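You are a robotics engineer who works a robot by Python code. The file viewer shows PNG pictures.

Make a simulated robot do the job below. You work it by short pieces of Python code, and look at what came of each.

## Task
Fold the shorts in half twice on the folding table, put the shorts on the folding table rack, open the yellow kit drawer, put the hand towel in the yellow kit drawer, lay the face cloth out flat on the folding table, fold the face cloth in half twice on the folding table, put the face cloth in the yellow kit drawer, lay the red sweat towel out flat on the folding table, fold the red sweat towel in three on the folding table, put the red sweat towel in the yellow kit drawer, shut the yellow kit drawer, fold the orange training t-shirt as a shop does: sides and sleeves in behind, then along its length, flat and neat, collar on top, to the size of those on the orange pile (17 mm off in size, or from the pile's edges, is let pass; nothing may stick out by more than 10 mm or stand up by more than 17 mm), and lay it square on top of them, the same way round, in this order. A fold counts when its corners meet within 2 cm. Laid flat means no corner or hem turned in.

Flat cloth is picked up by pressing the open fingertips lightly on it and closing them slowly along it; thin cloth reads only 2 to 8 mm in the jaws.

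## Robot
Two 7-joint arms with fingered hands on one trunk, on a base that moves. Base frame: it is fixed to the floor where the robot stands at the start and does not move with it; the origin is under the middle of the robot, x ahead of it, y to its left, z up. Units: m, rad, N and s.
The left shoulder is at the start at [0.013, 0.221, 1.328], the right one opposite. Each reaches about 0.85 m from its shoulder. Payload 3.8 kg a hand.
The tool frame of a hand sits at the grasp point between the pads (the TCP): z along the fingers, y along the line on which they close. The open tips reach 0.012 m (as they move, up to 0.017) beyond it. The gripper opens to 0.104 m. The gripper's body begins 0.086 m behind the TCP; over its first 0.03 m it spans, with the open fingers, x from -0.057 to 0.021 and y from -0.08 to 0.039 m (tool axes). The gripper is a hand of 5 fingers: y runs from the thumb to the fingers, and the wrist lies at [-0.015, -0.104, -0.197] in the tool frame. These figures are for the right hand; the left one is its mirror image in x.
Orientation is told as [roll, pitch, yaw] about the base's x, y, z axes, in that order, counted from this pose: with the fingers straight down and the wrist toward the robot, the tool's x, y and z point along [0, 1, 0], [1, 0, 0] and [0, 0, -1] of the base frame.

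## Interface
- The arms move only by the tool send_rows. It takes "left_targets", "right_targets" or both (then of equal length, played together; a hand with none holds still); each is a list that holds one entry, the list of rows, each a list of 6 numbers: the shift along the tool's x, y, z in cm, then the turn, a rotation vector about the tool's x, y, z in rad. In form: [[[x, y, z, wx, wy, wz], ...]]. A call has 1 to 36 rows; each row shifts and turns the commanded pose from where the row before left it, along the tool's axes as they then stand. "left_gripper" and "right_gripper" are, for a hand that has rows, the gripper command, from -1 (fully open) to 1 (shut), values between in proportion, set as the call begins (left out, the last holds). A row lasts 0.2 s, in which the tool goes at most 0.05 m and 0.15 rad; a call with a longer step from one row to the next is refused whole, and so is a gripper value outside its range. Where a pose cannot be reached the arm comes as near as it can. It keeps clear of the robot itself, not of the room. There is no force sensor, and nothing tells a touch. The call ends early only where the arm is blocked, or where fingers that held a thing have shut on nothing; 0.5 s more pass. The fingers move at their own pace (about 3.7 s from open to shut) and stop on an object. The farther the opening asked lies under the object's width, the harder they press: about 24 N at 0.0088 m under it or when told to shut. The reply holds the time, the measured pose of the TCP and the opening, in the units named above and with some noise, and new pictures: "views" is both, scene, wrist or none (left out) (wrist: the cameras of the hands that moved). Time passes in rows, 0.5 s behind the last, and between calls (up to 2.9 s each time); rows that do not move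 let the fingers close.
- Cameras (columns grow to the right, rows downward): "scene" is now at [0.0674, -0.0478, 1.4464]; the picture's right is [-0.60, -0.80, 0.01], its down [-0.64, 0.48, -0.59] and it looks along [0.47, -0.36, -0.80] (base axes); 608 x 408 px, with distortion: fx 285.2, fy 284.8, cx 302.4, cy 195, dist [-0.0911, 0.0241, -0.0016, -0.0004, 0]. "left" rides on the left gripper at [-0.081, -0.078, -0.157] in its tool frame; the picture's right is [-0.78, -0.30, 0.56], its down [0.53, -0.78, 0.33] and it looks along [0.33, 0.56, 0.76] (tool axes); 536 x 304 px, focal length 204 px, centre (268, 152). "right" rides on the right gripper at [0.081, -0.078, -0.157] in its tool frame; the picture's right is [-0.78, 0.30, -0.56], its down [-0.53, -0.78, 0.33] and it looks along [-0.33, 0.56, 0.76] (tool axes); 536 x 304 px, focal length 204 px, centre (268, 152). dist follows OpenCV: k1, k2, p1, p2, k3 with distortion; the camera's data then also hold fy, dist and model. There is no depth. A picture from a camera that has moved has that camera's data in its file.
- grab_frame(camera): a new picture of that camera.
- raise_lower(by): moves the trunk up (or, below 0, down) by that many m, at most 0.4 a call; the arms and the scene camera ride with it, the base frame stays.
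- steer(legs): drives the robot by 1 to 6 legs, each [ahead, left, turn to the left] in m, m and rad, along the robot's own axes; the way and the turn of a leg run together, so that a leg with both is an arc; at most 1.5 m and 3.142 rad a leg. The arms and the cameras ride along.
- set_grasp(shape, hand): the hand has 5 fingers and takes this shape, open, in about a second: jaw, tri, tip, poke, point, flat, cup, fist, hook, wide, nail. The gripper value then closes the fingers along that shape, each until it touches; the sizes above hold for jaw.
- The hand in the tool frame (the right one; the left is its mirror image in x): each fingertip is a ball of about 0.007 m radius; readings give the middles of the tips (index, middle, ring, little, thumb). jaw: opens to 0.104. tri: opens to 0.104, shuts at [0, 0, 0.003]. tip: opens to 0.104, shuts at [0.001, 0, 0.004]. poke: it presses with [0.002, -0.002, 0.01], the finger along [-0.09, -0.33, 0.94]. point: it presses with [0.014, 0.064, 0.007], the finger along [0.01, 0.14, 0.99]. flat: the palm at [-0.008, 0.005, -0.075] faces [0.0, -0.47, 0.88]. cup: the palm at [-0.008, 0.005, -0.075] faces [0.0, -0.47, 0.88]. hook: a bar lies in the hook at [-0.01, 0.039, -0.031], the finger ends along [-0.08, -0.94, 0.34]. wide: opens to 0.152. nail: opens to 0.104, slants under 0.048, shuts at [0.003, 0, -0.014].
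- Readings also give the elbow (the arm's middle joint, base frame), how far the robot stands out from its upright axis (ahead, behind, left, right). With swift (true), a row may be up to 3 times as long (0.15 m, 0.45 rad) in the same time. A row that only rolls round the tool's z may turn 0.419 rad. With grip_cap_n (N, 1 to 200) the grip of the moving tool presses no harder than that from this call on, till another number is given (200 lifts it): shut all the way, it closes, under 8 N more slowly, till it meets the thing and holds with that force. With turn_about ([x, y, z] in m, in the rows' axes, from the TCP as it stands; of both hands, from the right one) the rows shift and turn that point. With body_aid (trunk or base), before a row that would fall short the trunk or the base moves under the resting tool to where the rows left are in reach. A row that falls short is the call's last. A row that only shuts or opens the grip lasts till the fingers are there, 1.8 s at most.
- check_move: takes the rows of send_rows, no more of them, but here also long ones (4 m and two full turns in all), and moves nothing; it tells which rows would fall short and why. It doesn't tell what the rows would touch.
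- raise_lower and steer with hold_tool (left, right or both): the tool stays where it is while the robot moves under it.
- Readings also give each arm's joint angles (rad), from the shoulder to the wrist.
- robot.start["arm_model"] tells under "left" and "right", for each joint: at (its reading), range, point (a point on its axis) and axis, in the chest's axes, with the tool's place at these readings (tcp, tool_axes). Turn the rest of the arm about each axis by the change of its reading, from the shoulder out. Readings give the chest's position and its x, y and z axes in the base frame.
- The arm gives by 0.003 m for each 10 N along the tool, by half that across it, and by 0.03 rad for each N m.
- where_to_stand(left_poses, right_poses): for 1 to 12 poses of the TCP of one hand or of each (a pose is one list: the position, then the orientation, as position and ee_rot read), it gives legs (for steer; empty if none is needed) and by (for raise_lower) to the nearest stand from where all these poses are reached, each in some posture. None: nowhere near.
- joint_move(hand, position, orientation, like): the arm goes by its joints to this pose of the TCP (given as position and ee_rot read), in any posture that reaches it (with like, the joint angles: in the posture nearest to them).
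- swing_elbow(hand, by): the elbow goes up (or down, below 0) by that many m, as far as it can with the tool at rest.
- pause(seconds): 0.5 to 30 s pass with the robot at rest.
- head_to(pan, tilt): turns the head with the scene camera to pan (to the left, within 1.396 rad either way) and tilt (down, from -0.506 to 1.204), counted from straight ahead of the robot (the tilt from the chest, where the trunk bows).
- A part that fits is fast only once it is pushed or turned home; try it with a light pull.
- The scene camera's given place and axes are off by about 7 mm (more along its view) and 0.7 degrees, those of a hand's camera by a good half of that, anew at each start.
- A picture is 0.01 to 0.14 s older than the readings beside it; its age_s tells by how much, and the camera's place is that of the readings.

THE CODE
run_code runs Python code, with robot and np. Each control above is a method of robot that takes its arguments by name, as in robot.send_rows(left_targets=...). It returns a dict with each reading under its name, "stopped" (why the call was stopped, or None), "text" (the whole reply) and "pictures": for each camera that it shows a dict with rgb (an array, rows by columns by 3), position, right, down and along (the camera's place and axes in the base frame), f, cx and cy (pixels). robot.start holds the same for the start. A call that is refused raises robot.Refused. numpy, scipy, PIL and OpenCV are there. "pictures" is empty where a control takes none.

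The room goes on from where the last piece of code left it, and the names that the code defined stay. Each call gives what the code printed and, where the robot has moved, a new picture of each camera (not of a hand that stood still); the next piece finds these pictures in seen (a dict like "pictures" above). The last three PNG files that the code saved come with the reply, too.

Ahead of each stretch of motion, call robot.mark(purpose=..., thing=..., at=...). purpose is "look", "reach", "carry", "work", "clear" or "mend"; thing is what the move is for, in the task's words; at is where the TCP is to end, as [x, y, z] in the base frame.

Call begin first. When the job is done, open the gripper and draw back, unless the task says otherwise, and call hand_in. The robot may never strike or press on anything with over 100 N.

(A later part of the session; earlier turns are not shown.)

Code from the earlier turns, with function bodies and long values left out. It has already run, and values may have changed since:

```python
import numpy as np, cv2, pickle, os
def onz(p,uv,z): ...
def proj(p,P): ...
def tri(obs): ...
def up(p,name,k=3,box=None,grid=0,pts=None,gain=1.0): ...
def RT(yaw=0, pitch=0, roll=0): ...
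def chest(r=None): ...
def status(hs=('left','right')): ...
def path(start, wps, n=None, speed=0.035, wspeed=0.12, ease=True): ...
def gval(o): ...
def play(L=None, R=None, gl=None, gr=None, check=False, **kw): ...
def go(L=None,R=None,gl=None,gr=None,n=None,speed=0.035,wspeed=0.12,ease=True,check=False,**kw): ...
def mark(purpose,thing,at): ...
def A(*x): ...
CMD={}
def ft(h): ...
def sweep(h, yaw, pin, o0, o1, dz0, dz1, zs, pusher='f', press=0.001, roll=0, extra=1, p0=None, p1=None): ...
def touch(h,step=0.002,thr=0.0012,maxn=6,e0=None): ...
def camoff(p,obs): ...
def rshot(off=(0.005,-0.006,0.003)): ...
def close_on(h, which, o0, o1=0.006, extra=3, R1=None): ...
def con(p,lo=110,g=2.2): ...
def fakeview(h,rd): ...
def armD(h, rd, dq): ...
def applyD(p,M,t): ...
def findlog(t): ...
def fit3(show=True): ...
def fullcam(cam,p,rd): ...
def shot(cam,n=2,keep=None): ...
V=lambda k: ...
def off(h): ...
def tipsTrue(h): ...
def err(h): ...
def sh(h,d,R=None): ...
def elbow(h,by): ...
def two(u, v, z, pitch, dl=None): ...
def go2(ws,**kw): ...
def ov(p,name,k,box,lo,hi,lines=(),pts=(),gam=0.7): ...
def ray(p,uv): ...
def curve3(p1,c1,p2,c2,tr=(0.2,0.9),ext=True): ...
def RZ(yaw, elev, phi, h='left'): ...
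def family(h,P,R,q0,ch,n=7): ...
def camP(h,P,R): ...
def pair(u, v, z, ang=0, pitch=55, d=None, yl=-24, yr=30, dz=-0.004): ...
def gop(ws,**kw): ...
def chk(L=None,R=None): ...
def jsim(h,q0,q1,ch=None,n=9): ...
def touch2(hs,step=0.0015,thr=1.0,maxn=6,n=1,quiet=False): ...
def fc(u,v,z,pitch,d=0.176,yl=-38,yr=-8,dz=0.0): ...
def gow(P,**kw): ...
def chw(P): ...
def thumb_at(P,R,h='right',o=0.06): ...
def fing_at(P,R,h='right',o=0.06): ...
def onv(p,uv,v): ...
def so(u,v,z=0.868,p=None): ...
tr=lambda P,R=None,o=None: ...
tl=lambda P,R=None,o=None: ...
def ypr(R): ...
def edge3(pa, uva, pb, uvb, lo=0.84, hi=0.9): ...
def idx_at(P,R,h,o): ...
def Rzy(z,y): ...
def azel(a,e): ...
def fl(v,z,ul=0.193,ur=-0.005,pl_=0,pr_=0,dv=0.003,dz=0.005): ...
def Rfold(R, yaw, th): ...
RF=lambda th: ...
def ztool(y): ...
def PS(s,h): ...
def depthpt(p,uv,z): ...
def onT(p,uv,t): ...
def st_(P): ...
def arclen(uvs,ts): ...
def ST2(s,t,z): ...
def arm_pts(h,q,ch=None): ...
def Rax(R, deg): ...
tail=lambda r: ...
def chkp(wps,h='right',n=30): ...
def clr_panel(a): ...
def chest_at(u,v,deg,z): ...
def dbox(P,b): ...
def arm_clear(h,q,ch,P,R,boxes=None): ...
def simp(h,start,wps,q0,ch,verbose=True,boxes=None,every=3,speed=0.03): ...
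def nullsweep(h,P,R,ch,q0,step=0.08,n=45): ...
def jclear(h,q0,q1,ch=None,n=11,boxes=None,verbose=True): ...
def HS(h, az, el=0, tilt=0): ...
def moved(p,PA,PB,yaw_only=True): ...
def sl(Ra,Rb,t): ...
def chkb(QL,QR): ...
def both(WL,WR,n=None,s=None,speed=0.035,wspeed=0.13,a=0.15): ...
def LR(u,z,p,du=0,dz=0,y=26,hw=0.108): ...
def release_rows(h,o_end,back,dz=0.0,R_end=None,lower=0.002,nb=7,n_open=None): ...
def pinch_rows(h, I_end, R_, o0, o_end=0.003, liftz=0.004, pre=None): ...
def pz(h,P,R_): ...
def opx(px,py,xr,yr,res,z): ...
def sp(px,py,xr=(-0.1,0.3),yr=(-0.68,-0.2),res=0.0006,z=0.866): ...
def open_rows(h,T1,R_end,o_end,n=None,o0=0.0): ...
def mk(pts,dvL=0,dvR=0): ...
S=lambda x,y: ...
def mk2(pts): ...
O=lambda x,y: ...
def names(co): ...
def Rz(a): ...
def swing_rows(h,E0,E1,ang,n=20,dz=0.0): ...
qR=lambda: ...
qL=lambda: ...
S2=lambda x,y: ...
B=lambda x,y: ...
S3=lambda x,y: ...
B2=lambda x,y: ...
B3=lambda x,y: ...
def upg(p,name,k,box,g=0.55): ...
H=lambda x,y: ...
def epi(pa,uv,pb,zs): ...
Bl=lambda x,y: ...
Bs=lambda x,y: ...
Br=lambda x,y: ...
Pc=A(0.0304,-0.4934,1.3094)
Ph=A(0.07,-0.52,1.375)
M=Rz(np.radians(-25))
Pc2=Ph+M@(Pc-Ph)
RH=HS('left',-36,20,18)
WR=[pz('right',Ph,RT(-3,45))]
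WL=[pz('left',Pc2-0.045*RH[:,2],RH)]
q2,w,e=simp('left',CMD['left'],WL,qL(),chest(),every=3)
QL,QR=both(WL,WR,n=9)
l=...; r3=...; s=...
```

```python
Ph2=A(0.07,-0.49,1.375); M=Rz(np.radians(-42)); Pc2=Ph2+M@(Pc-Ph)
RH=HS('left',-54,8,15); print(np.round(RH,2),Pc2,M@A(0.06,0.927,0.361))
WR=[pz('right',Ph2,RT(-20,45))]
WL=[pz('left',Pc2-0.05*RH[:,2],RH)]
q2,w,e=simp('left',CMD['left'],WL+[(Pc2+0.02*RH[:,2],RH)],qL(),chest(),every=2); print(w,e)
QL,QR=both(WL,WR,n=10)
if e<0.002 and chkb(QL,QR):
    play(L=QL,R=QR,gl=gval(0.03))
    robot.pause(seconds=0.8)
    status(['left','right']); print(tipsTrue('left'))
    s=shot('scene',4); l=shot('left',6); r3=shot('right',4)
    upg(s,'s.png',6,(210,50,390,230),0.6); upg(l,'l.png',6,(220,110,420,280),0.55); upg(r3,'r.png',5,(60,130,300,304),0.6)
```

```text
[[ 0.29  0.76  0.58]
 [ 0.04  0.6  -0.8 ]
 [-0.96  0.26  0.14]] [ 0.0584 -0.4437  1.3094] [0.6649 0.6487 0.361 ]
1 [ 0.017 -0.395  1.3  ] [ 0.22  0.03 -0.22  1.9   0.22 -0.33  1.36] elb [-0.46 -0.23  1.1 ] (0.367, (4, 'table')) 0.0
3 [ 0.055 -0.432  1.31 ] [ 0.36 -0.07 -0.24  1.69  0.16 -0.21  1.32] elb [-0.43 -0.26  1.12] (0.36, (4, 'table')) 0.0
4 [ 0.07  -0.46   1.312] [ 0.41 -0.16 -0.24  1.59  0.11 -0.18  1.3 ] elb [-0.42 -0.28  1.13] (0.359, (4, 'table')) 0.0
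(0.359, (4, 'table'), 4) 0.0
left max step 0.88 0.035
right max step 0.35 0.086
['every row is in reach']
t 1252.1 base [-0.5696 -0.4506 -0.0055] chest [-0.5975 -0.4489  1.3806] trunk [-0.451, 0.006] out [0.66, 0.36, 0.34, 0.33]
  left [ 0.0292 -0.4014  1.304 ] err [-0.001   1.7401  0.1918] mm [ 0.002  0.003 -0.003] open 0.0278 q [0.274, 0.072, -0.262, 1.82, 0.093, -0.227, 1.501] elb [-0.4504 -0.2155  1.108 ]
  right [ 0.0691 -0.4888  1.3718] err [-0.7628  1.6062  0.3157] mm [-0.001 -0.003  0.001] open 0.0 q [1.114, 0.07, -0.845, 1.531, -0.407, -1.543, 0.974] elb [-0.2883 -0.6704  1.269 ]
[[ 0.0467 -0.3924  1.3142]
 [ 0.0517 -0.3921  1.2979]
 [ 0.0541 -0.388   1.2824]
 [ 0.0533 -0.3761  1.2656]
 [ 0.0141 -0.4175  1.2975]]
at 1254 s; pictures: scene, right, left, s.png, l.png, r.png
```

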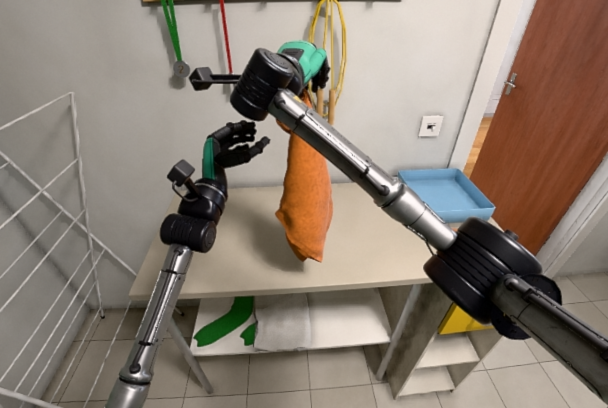

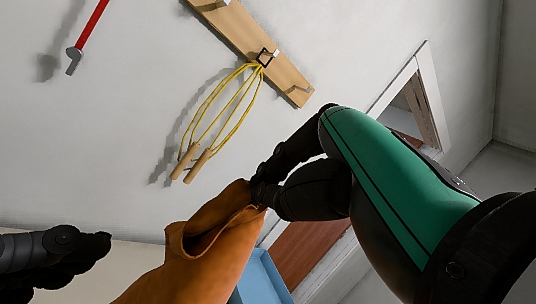

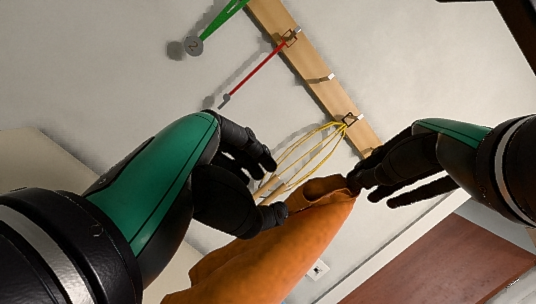

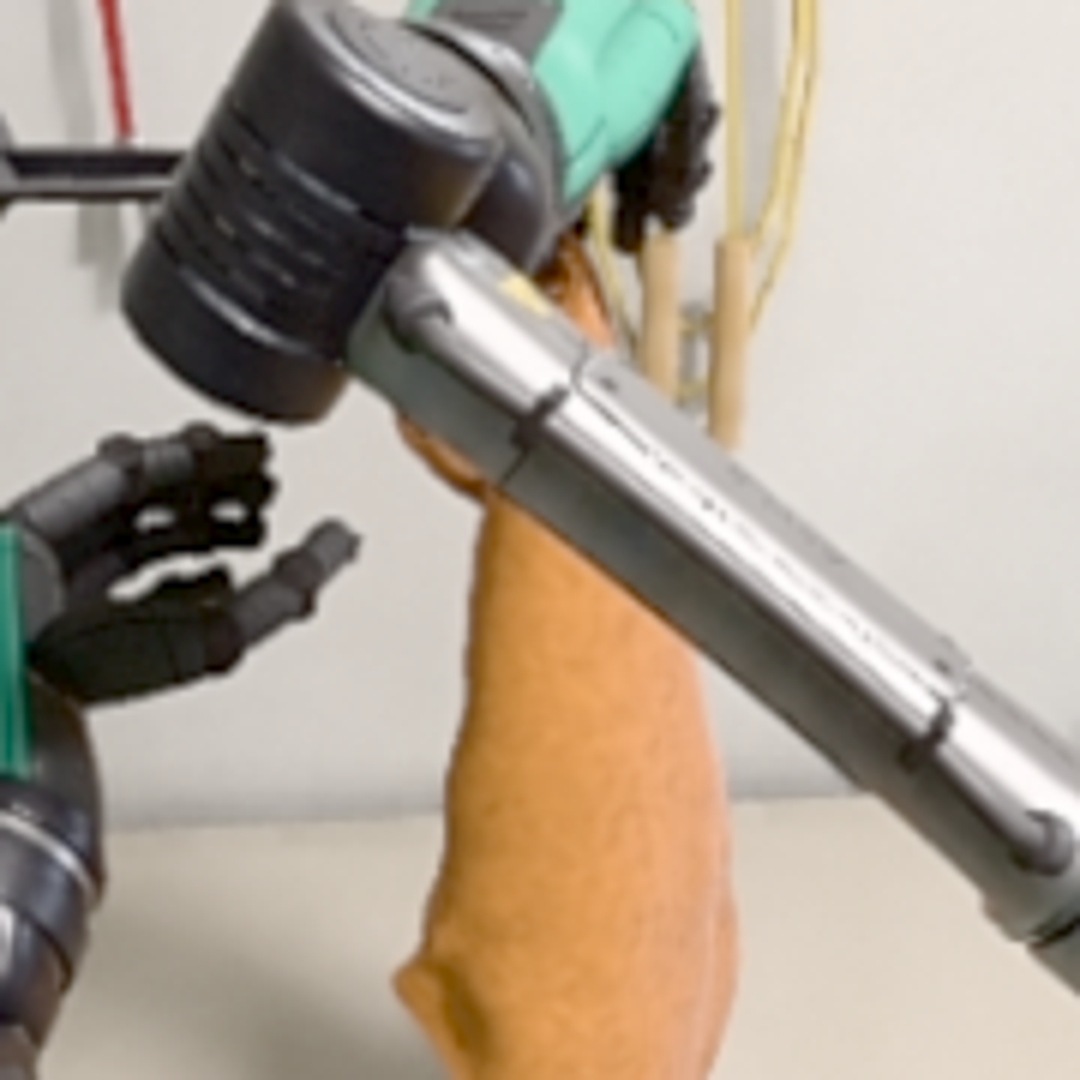

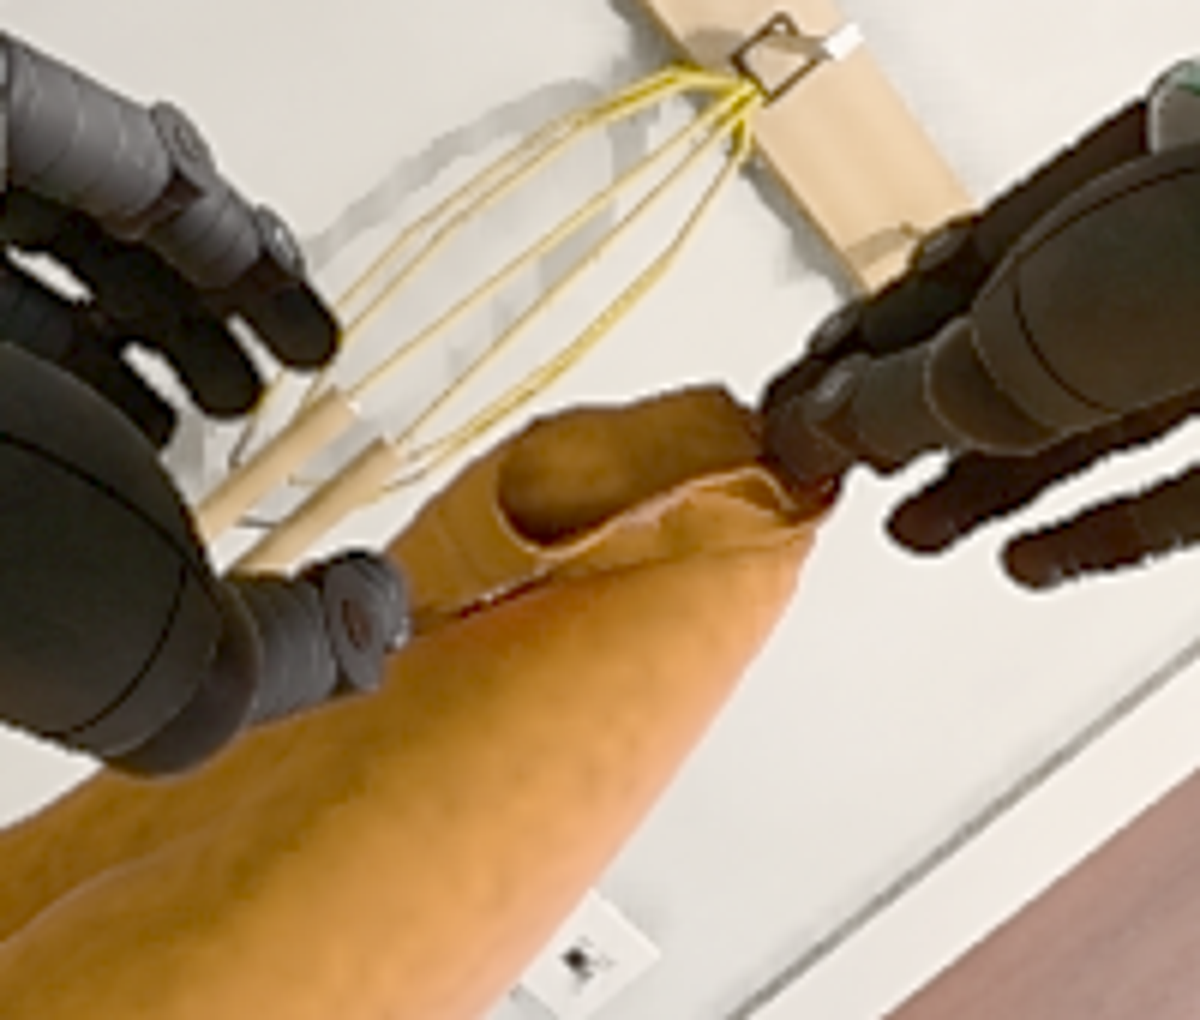

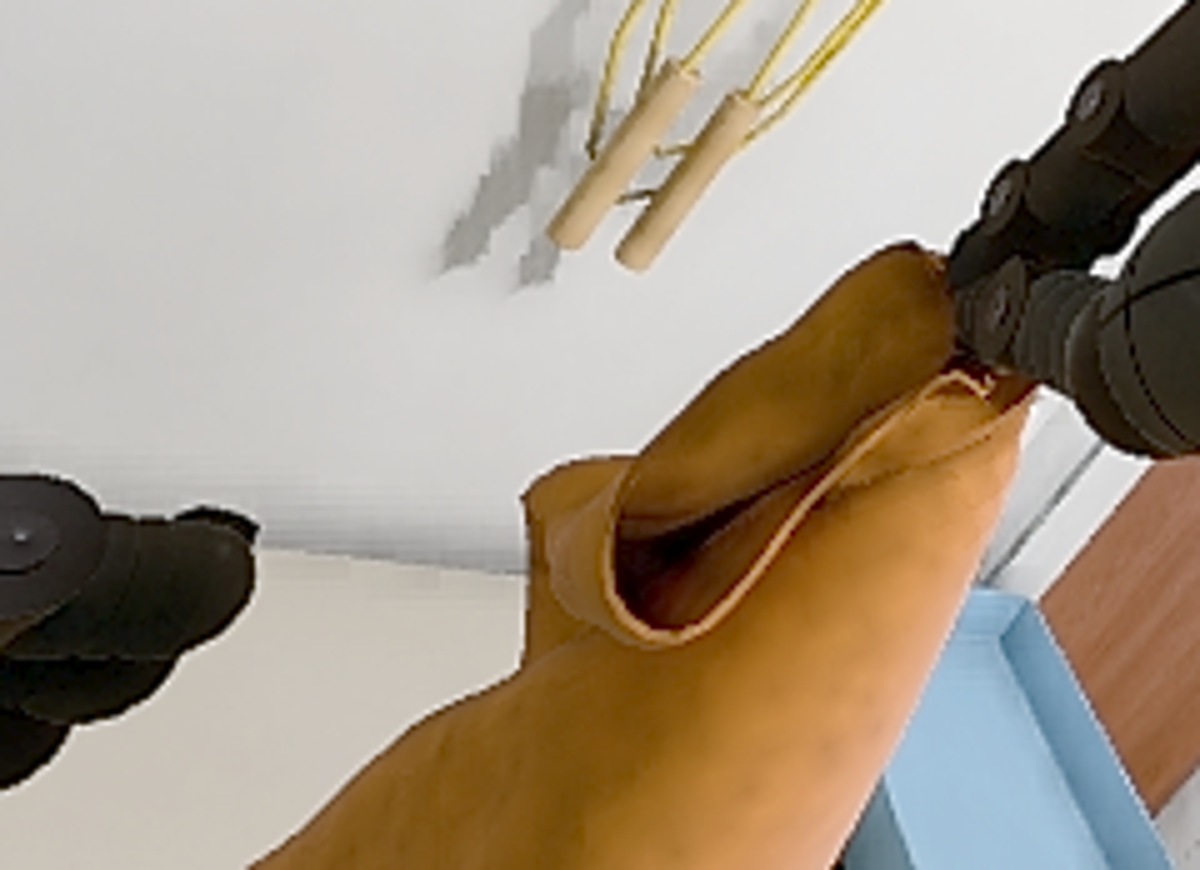

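```python
import inspect
pl=shot('left',2,'cfL'); pr=shot('right',2,'cfR'); ps=shot('scene',2,'cfS')
status()
Pc=A(0.058,-0.444,1.309)
print(proj(pl,Pc),proj(pr,Pc),proj(ps,Pc))
up(pl,'a.png',k=2); up(pr,'b.png',k=2); up(ps,'c.png',k=2)
```

```text
t 1252.1 base [-0.5696 -0.4506 -0.0055] chest [-0.5975 -0.4489  1.3806] trunk [-0.451, 0.006] out [0.66, 0.36, 0.34, 0.33]
  left [ 0.0292 -0.4014  1.304 ] err [-0.001   1.7401  0.1918] mm [ 0.002  0.003 -0.003] open 0.0278 q [0.274, 0.072, -0.262, 1.82, 0.093, -0.227, 1.501] elb [-0.4504 -0.2155  1.108 ]
  right [ 0.0691 -0.4888  1.3718] err [-0.7628  1.6062  0.3157] mm [-0.001 -0.003  0.001] open 0.0 q [1.114, 0.07, -0.845, 1.531, -0.407, -1.543, 0.974] elb [-0.2883 -0.6704  1.269 ]
[295.2828 196.0437] [174.686  246.4054] [277.746  125.0797]
at 1254 s; pictures: a.png, b.png, c.png
```

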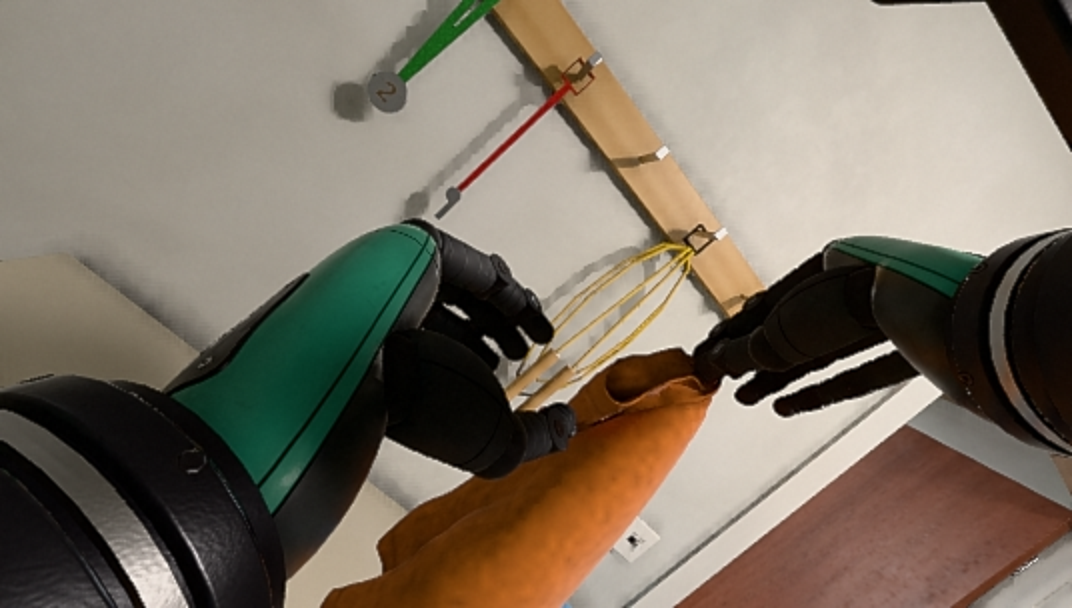

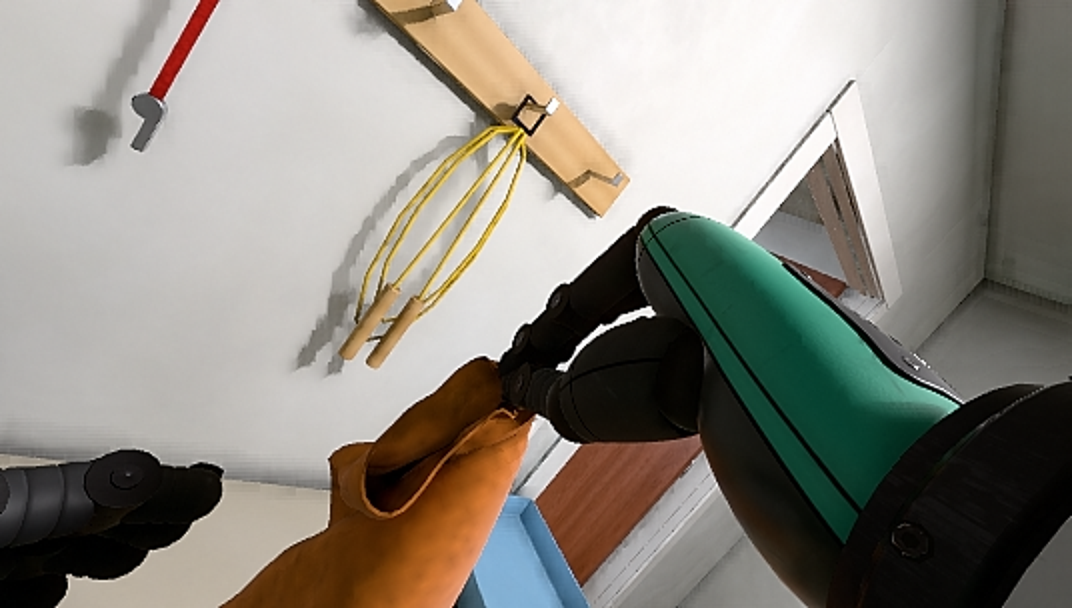

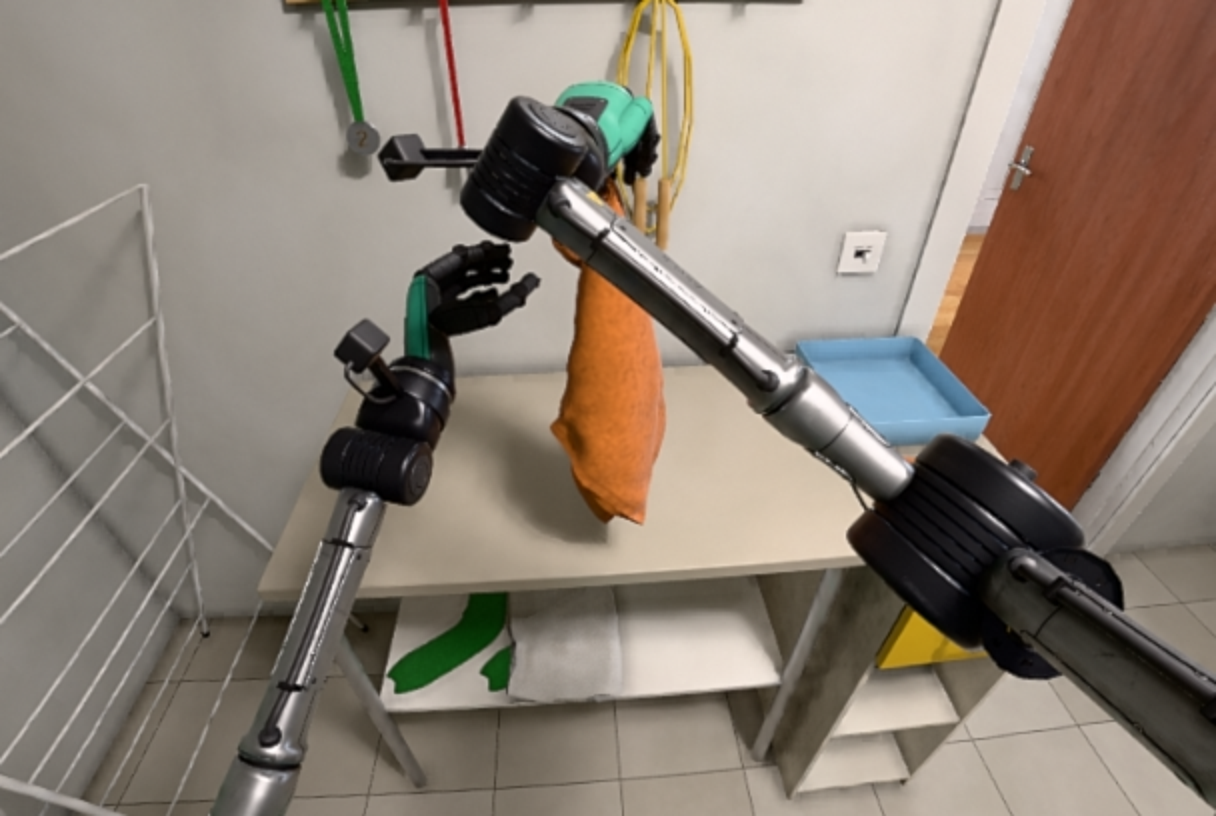

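```python
upg(pl,'a.png',9,(260,150,380,240),0.7); upg(pr,'b.png',9,(150,165,280,275),0.7)
upg(ps,'c.png',9,(240,90,340,170),0.7)
```

```text
at 1254 s; pictures: a.png, b.png, c.png
```

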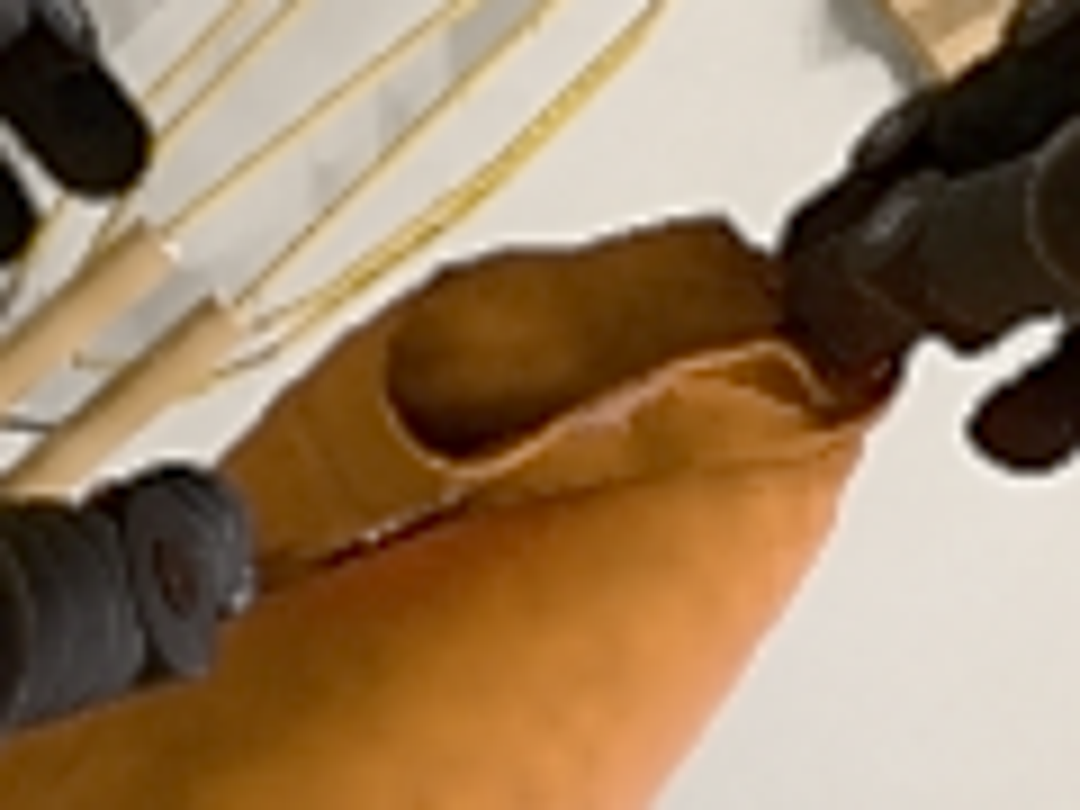

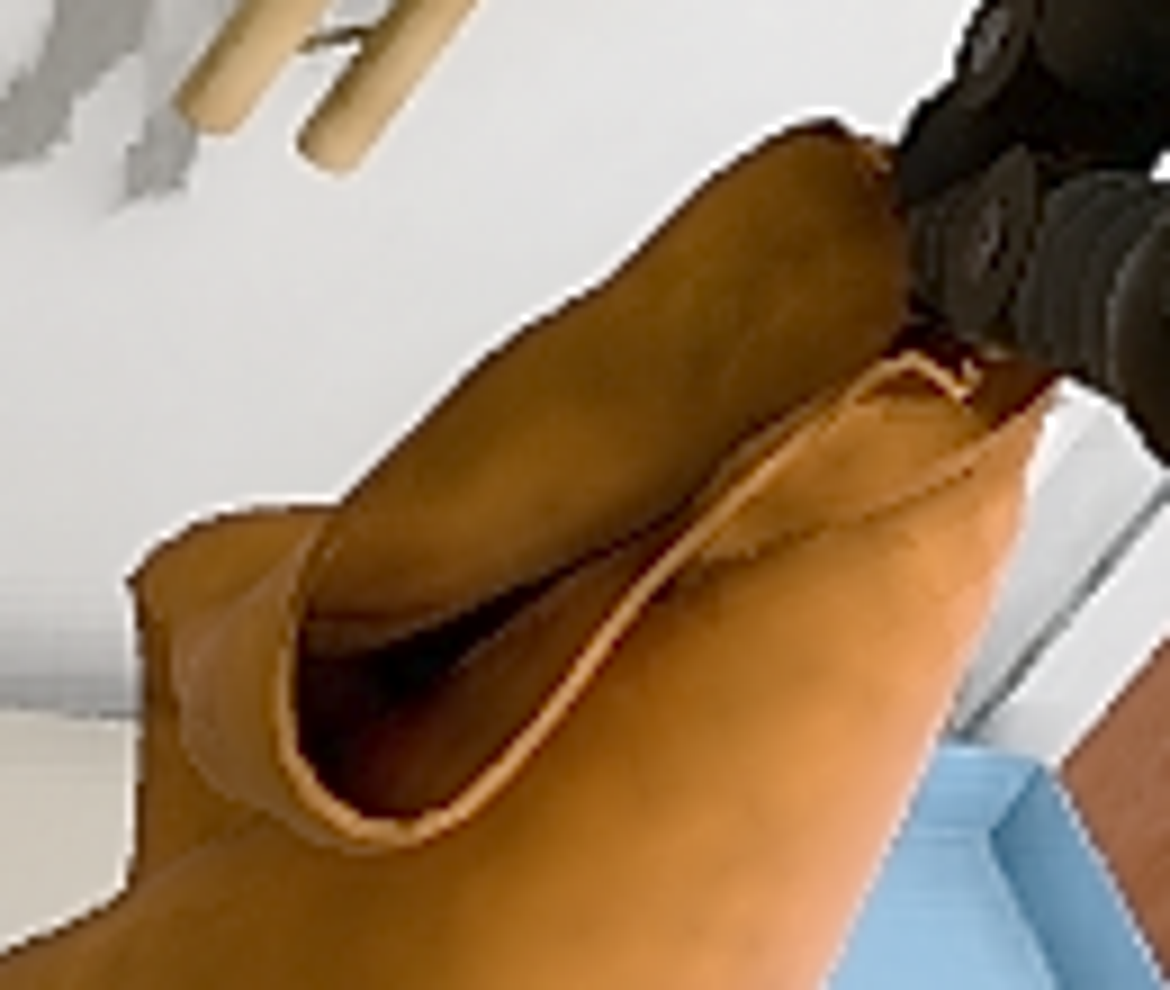

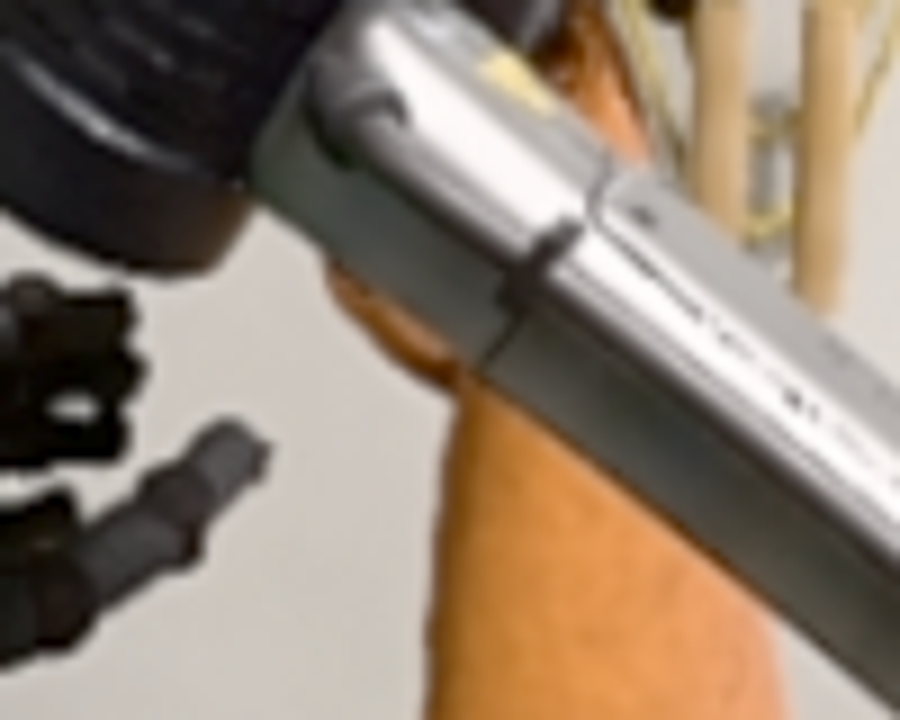

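```python
def zp(pts,box,k): return np.array(pts,float)/k+np.array(box[:2])-0.5+0.5/k*0
rl=zp([(780,345),(690,360),(620,400),(550,432),(500,460),(455,468),(420,450),(390,410),(385,350),(410,300),(440,270),(520,255),(600,245),(700,215)],(260,150),9)
rr=zp([(910,355),(850,400),(760,470),(680,550),(610,635),(550,715),(480,790),(420,830),(360,832),(310,795),(288,730),(292,620),(305,550),(345,500),(430,420),(520,330),(600,280),(700,195),(810,125)],(150,165),9)
def dens(p,n=12):
    return np.concatenate([np.linspace(p[i],p[i+1],n,endpoint=False) for i in range(len(p)-1)]+[p[-1:]])
rrd=dens(rr)
print(tri([(pl,rl[5]),(pr,rr[7])]))
def tri_e(obs):
    r=tri(obs); P=r[0] if isinstance(r,tuple) else r
    return P,max(np.linalg.norm(proj(p,P)-uv) for p,uv in obs)
for i,a in enumerate(rl):
    res=[tri_e([(pl,a),(pr,b)]) for b in rrd]; e=np.array([r[1] for r in res])
    loc=[j for j in range(len(e)) if (j==0 or e[j]<=e[j-1]) and (j==len(e)-1 or e[j]<=e[j+1]) and e[j]<2]
    print(i,[(round(j/12,1),np.round(res[j][0],4).tolist(),round(e[j],1)) for j in loc])
print(tipsTrue('left')); print(tipsTrue('right')); print(CMD['left'][1])
```

```text
(array([ 0.042 , -0.452 ,  1.3187]), [array([0.6, 0.5]), array([-1.1, -0.4])])
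0 [(0.5, [0.0596, -0.4797, 1.3582], np.float64(0.0))]
1 [(2.2, [0.0526, -0.4679, 1.3479], np.float64(0.0))]
2 [(3.4, [0.0505, -0.4644, 1.3382], np.float64(0.1))]
3 [(5.4, [0.0402, -0.4544, 1.3297], np.float64(0.0)), (17.9, [0.188, -0.5546, 1.3233], np.float64(0.1))]
4 [(6.3, [0.0404, -0.4531, 1.3232], np.float64(0.1)), (17.6, [0.2013, -0.5612, 1.3107], np.float64(0.1))]
5 [(7.4, [0.0415, -0.4506, 1.3186], np.float64(0.1)), (17.1, [0.196, -0.5521, 1.3029], np.float64(0.1))]
6 [(8.4, [0.044, -0.4474, 1.3168], np.float64(0.1)), (16.2, [0.1619, -0.5219, 1.3039], np.float64(0.1))]
7 [(9.7, [0.0497, -0.4443, 1.3169], np.float64(0.0)), (14.9, [0.1256, -0.4894, 1.3088], np.float64(0.1))]
8 [(11.0, [0.0595, -0.4432, 1.3206], np.float64(0.0)), (13.3, [0.0819, -0.4558, 1.3187], np.float64(0.0))]
9 [(12.0, [0.0602, -0.4407, 1.3271], np.float64(0.0))]
10 [(11.8, [0.0525, -0.4361, 1.3325], np.float64(0.0)), (12.2, [0.0554, -0.4376, 1.3325], np.float64(0.0))]
11 [(9.8, [0.0274, -0.4272, 1.3405], np.float64(0.1)), (14.8, [0.0742, -0.4539, 1.3412], np.float64(0.0))]
12 [(8.2, [0.0161, -0.4255, 1.3468], np.float64(0.1)), (16.4, [0.0827, -0.4656, 1.3505], np.float64(0.1))]
13 [(5.9, [0.0116, -0.4275, 1.3556], np.float64(0.1)), (17.8, [0.0869, -0.475, 1.3642], np.float64(0.1))]
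[[ 0.0467 -0.3924  1.3142]
 [ 0.0517 -0.3921  1.2979]
 [ 0.0541 -0.388   1.2824]
 [ 0.0533 -0.3761  1.2656]
 [ 0.0141 -0.4175  1.2975]]
[[ 0.0748 -0.484   1.374 ]
 [ 0.0739 -0.4979  1.3753]
 [ 0.0603 -0.5146  1.3763]
 [ 0.0481 -0.5264  1.3852]
 [ 0.0687 -0.488   1.3703]]
[[ 0.2884  0.7603  0.5821]
 [ 0.0434  0.5969 -0.8011]
 [-0.9565  0.2563  0.1392]]
at 1254 s; pictures: none, as the robot has not moved
```

```python
el_=zp([(850,430),(780,452),(700,475),(600,495),(500,510),(400,545),(300,570),(250,590),(170,680),(80,715),(0,742)],(260,150),9)
er_=dens(zp([(1040,400),(960,465),(900,495),(800,530),(700,565),(600,630),(480,700),(370,765),(270,820),(130,890),(0,960)],(150,165),9))
for i,a in enumerate(el_):
    res=[tri_e([(pl,a),(pr,b)]) for b in er_]; e=np.array([r[1] for r in res])
    loc=[j for j in range(len(e)) if (j==0 or e[j]<=e[j-1]) and (j==len(e)-1 or e[j]<=e[j+1]) and e[j]<2]
    print(i,[(round(j/12,1),np.round(res[j][0],4).tolist(),round(e[j],1)) for j in loc])
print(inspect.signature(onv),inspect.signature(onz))
def onu(p,uv,u):
    P0=onz(p,uv,0.0); P1=onz(p,uv,1.0); t=(u-P0[0])/(P1[0]-P0[0]); return P0+t*(P1-P0)
for q_ in [(470,380),(440,500),(430,700),(330,270),(380,345),(450,385)]:
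    print(q_,[np.round(onu(ps,zp([q_],(240,90),9)[0],u),3).tolist() for u in (0.03,0.05,0.07,0.09)])
print(pl['position'] if 'position' in pl else pl.keys())
```

```text
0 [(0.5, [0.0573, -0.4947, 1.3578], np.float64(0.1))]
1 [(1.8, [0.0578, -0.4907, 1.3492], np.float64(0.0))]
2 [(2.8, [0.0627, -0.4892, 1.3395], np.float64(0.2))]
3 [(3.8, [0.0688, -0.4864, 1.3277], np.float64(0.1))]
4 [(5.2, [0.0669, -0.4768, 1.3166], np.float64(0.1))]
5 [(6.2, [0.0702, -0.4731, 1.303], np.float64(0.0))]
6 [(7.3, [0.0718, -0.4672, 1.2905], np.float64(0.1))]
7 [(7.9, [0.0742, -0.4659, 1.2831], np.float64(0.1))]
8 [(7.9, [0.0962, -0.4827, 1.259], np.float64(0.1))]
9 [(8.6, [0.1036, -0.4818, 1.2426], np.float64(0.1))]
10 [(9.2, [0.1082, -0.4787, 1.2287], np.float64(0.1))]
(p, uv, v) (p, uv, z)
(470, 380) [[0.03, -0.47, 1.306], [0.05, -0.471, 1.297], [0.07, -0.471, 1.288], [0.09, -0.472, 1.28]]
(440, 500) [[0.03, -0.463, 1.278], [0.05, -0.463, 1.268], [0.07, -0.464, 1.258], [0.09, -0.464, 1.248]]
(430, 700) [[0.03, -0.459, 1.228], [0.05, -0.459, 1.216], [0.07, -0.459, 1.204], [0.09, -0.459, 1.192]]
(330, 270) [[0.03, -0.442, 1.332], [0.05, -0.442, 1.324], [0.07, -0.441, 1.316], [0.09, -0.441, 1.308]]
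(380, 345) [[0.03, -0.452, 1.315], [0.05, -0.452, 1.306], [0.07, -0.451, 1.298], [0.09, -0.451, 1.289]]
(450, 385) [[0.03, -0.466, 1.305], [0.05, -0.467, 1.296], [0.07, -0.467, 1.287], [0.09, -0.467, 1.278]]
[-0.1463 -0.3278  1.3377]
at 1254 s; pictures: none, as the robot has not moved
```

```python
Pt=A(0.056,-0.452,1.316)
mark('reach','orange training t-shirt (top corner of the sleeve)',Pt)
RH=CMD['left'][1]
print(off('left'),off('right'))
r=go(L=[pz('left',Pt,RH)],gl=gval(0.040),n=9)
status()
pl=shot('left',2,'cfL2'); pr=shot('right',2,'cfR2'); ps=shot('scene',2,'cfS2')
upg(pl,'a.png',6,(220,120,400,250),0.7); upg(pr,'b.png',7,(120,165,280,300),0.7); upg(ps,'c.png',7,(220,80,350,180),0.7)
```

```text
[-0.0001 -0.0007 -0.0015] [0.0002 0.0001 0.0043]
t 1256.4 base [-0.5696 -0.4506 -0.0055] chest [-0.5978 -0.4492  1.38  ] trunk [-0.451, 0.006] out [0.67, 0.36, 0.34, 0.33]
  left [ 0.0557 -0.4505  1.318 ] err [-0.3958  0.7221  0.4884] mm [ 0.001  0.004 -0.003] open 0.0376 q [0.387, -0.059, -0.3, 1.676, -0.093, -0.23, 1.59] elb [-0.4205 -0.255   1.122 ]
  right [ 0.0691 -0.4892  1.3718] err [-0.7321  1.195   0.3157] mm [-0.003 -0.003  0.003] open 0.0 q [1.115, 0.072, -0.845, 1.531, -0.405, -1.543, 0.97] elb [-0.2871 -0.6707  1.2692]
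at 1256 s; pictures: scene, left, a.png, b.png, c.png
```

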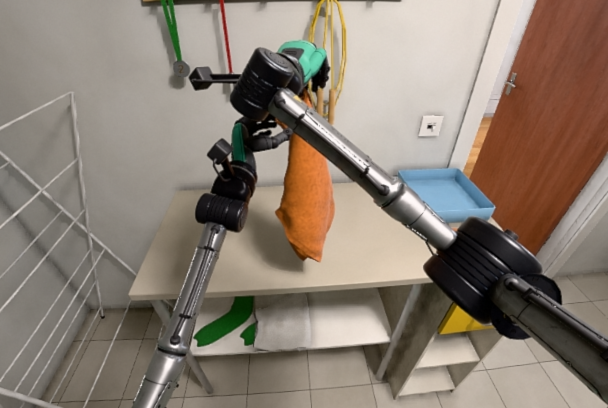

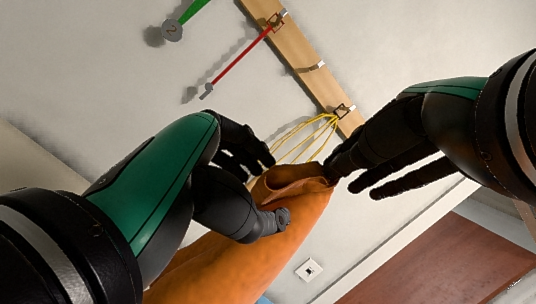

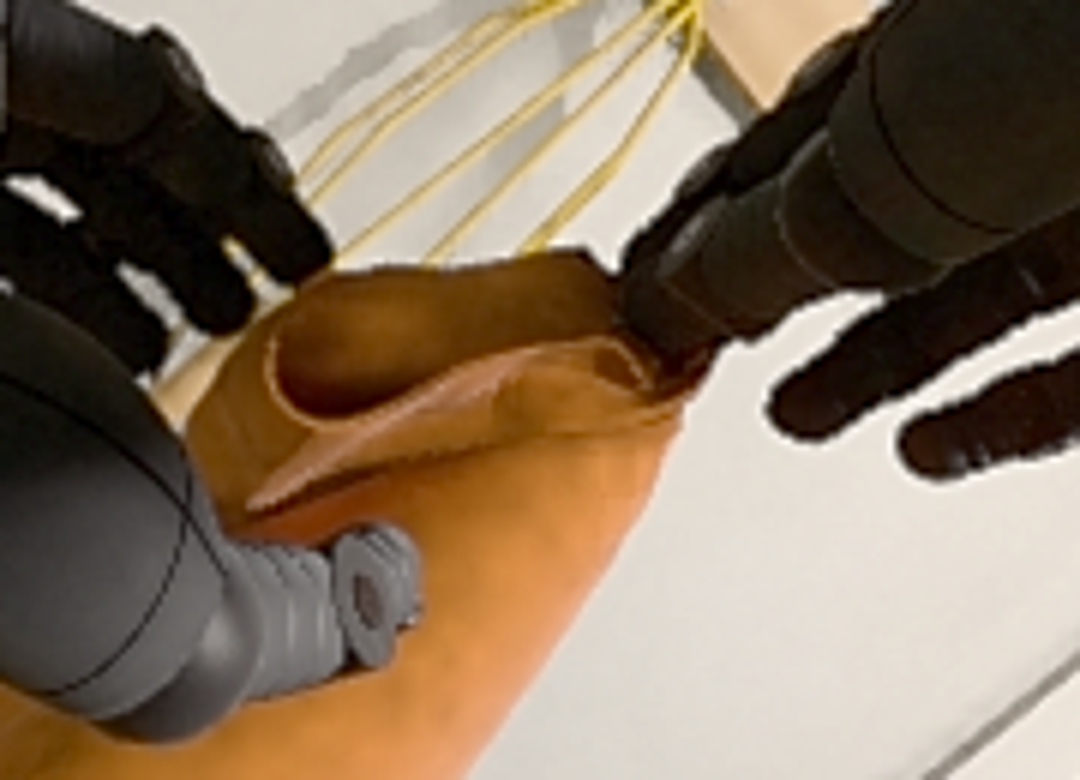

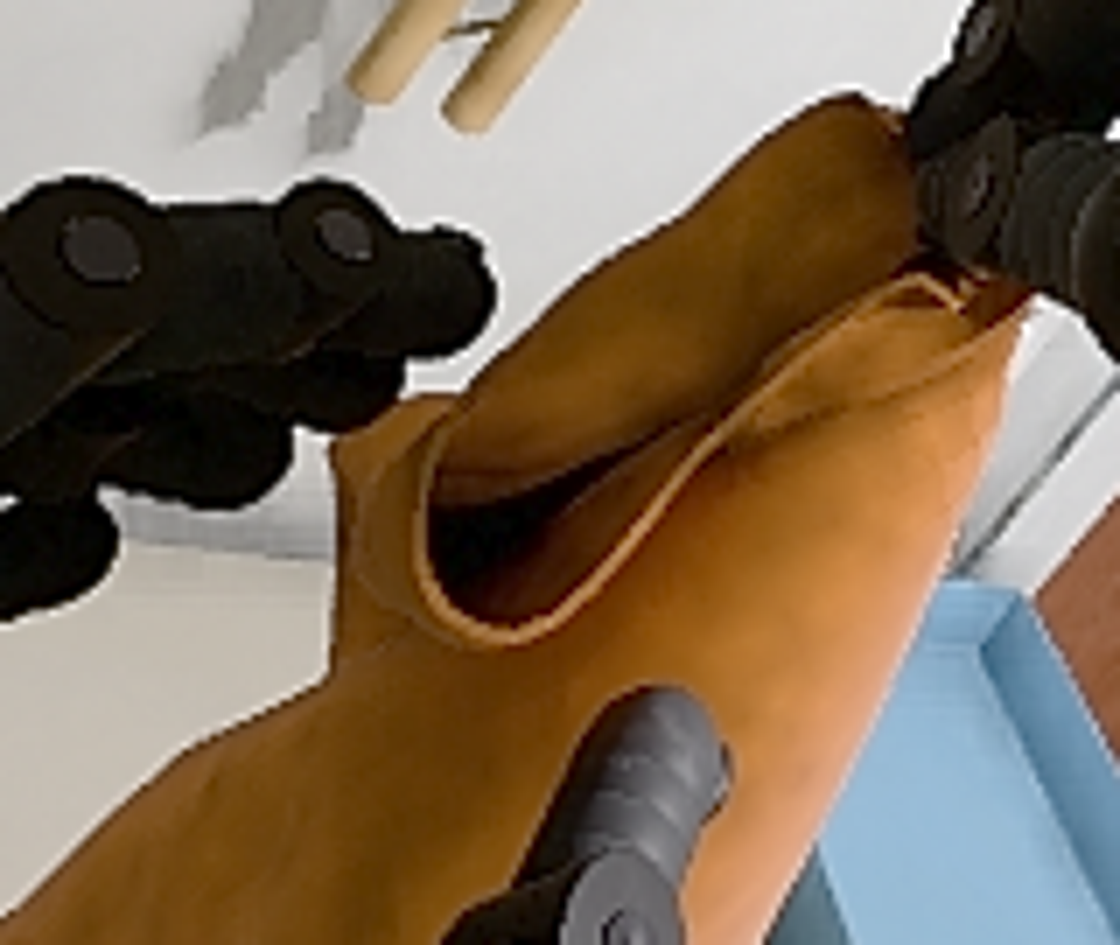

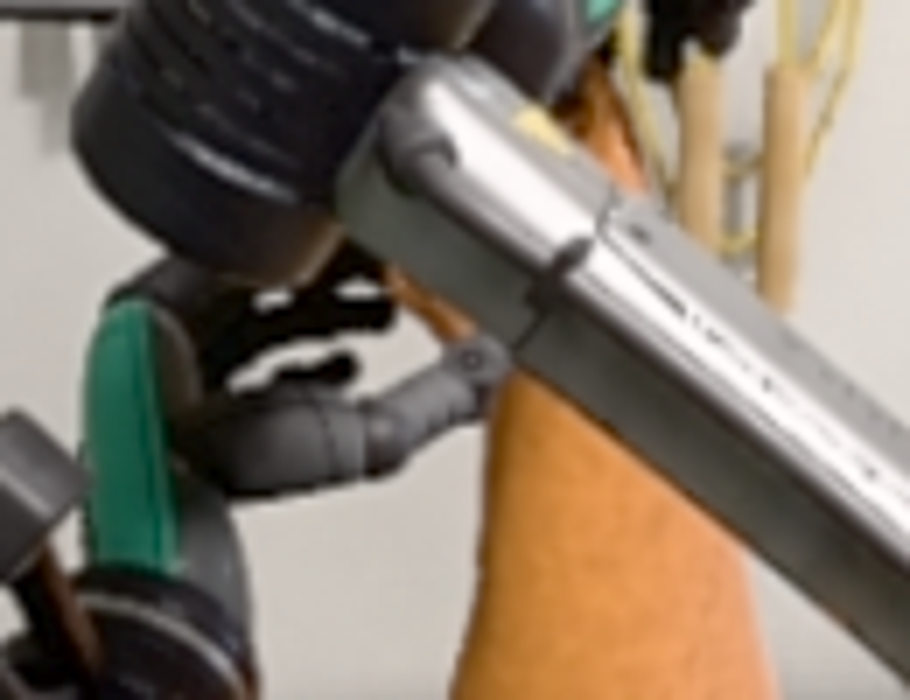

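```python
Pt=A(0.057,-0.457,1.315)
mark('reach','orange training t-shirt (top corner of the sleeve)',Pt)
Q=path(CMD['left'],[pz('left',Pt,RH)],speed=0.002,ease=False)
Q=list(Q)+[Q[-1]]*(9-len(Q))
r=play(L=Q,gl=1)
status()
pl=shot('left',2,'cfL3'); pr=shot('right',2,'cfR3'); ps=shot('scene',2,'cfS3')
upg(pl,'a.png',6,(220,120,400,250),0.7); upg(pr,'b.png',7,(120,165,280,300),0.7)
```

```text
t 1258.6 base [-0.5696 -0.4506 -0.0055] chest [-0.5979 -0.4493  1.3803] trunk [-0.451, 0.006] out [0.66, 0.36, 0.34, 0.33]
  left [ 0.0565 -0.4557  1.3169] err [-0.5962  0.5801  0.4174] mm [ 0.001  0.004 -0.003] open 0.0 q [0.396, -0.051, -0.321, 1.665, -0.187, -0.227, 1.696] elb [-0.419  -0.2533  1.1231]
  right [ 0.069  -0.4893  1.3718] err [-0.8476  1.1134  0.3157] mm [-0.003 -0.003  0.003] open 0.0 q [1.115, 0.072, -0.845, 1.531, -0.405, -1.543, 0.97] elb [-0.2882 -0.6707  1.2691]
at 1260 s; pictures: scene, left, a.png, b.png
```

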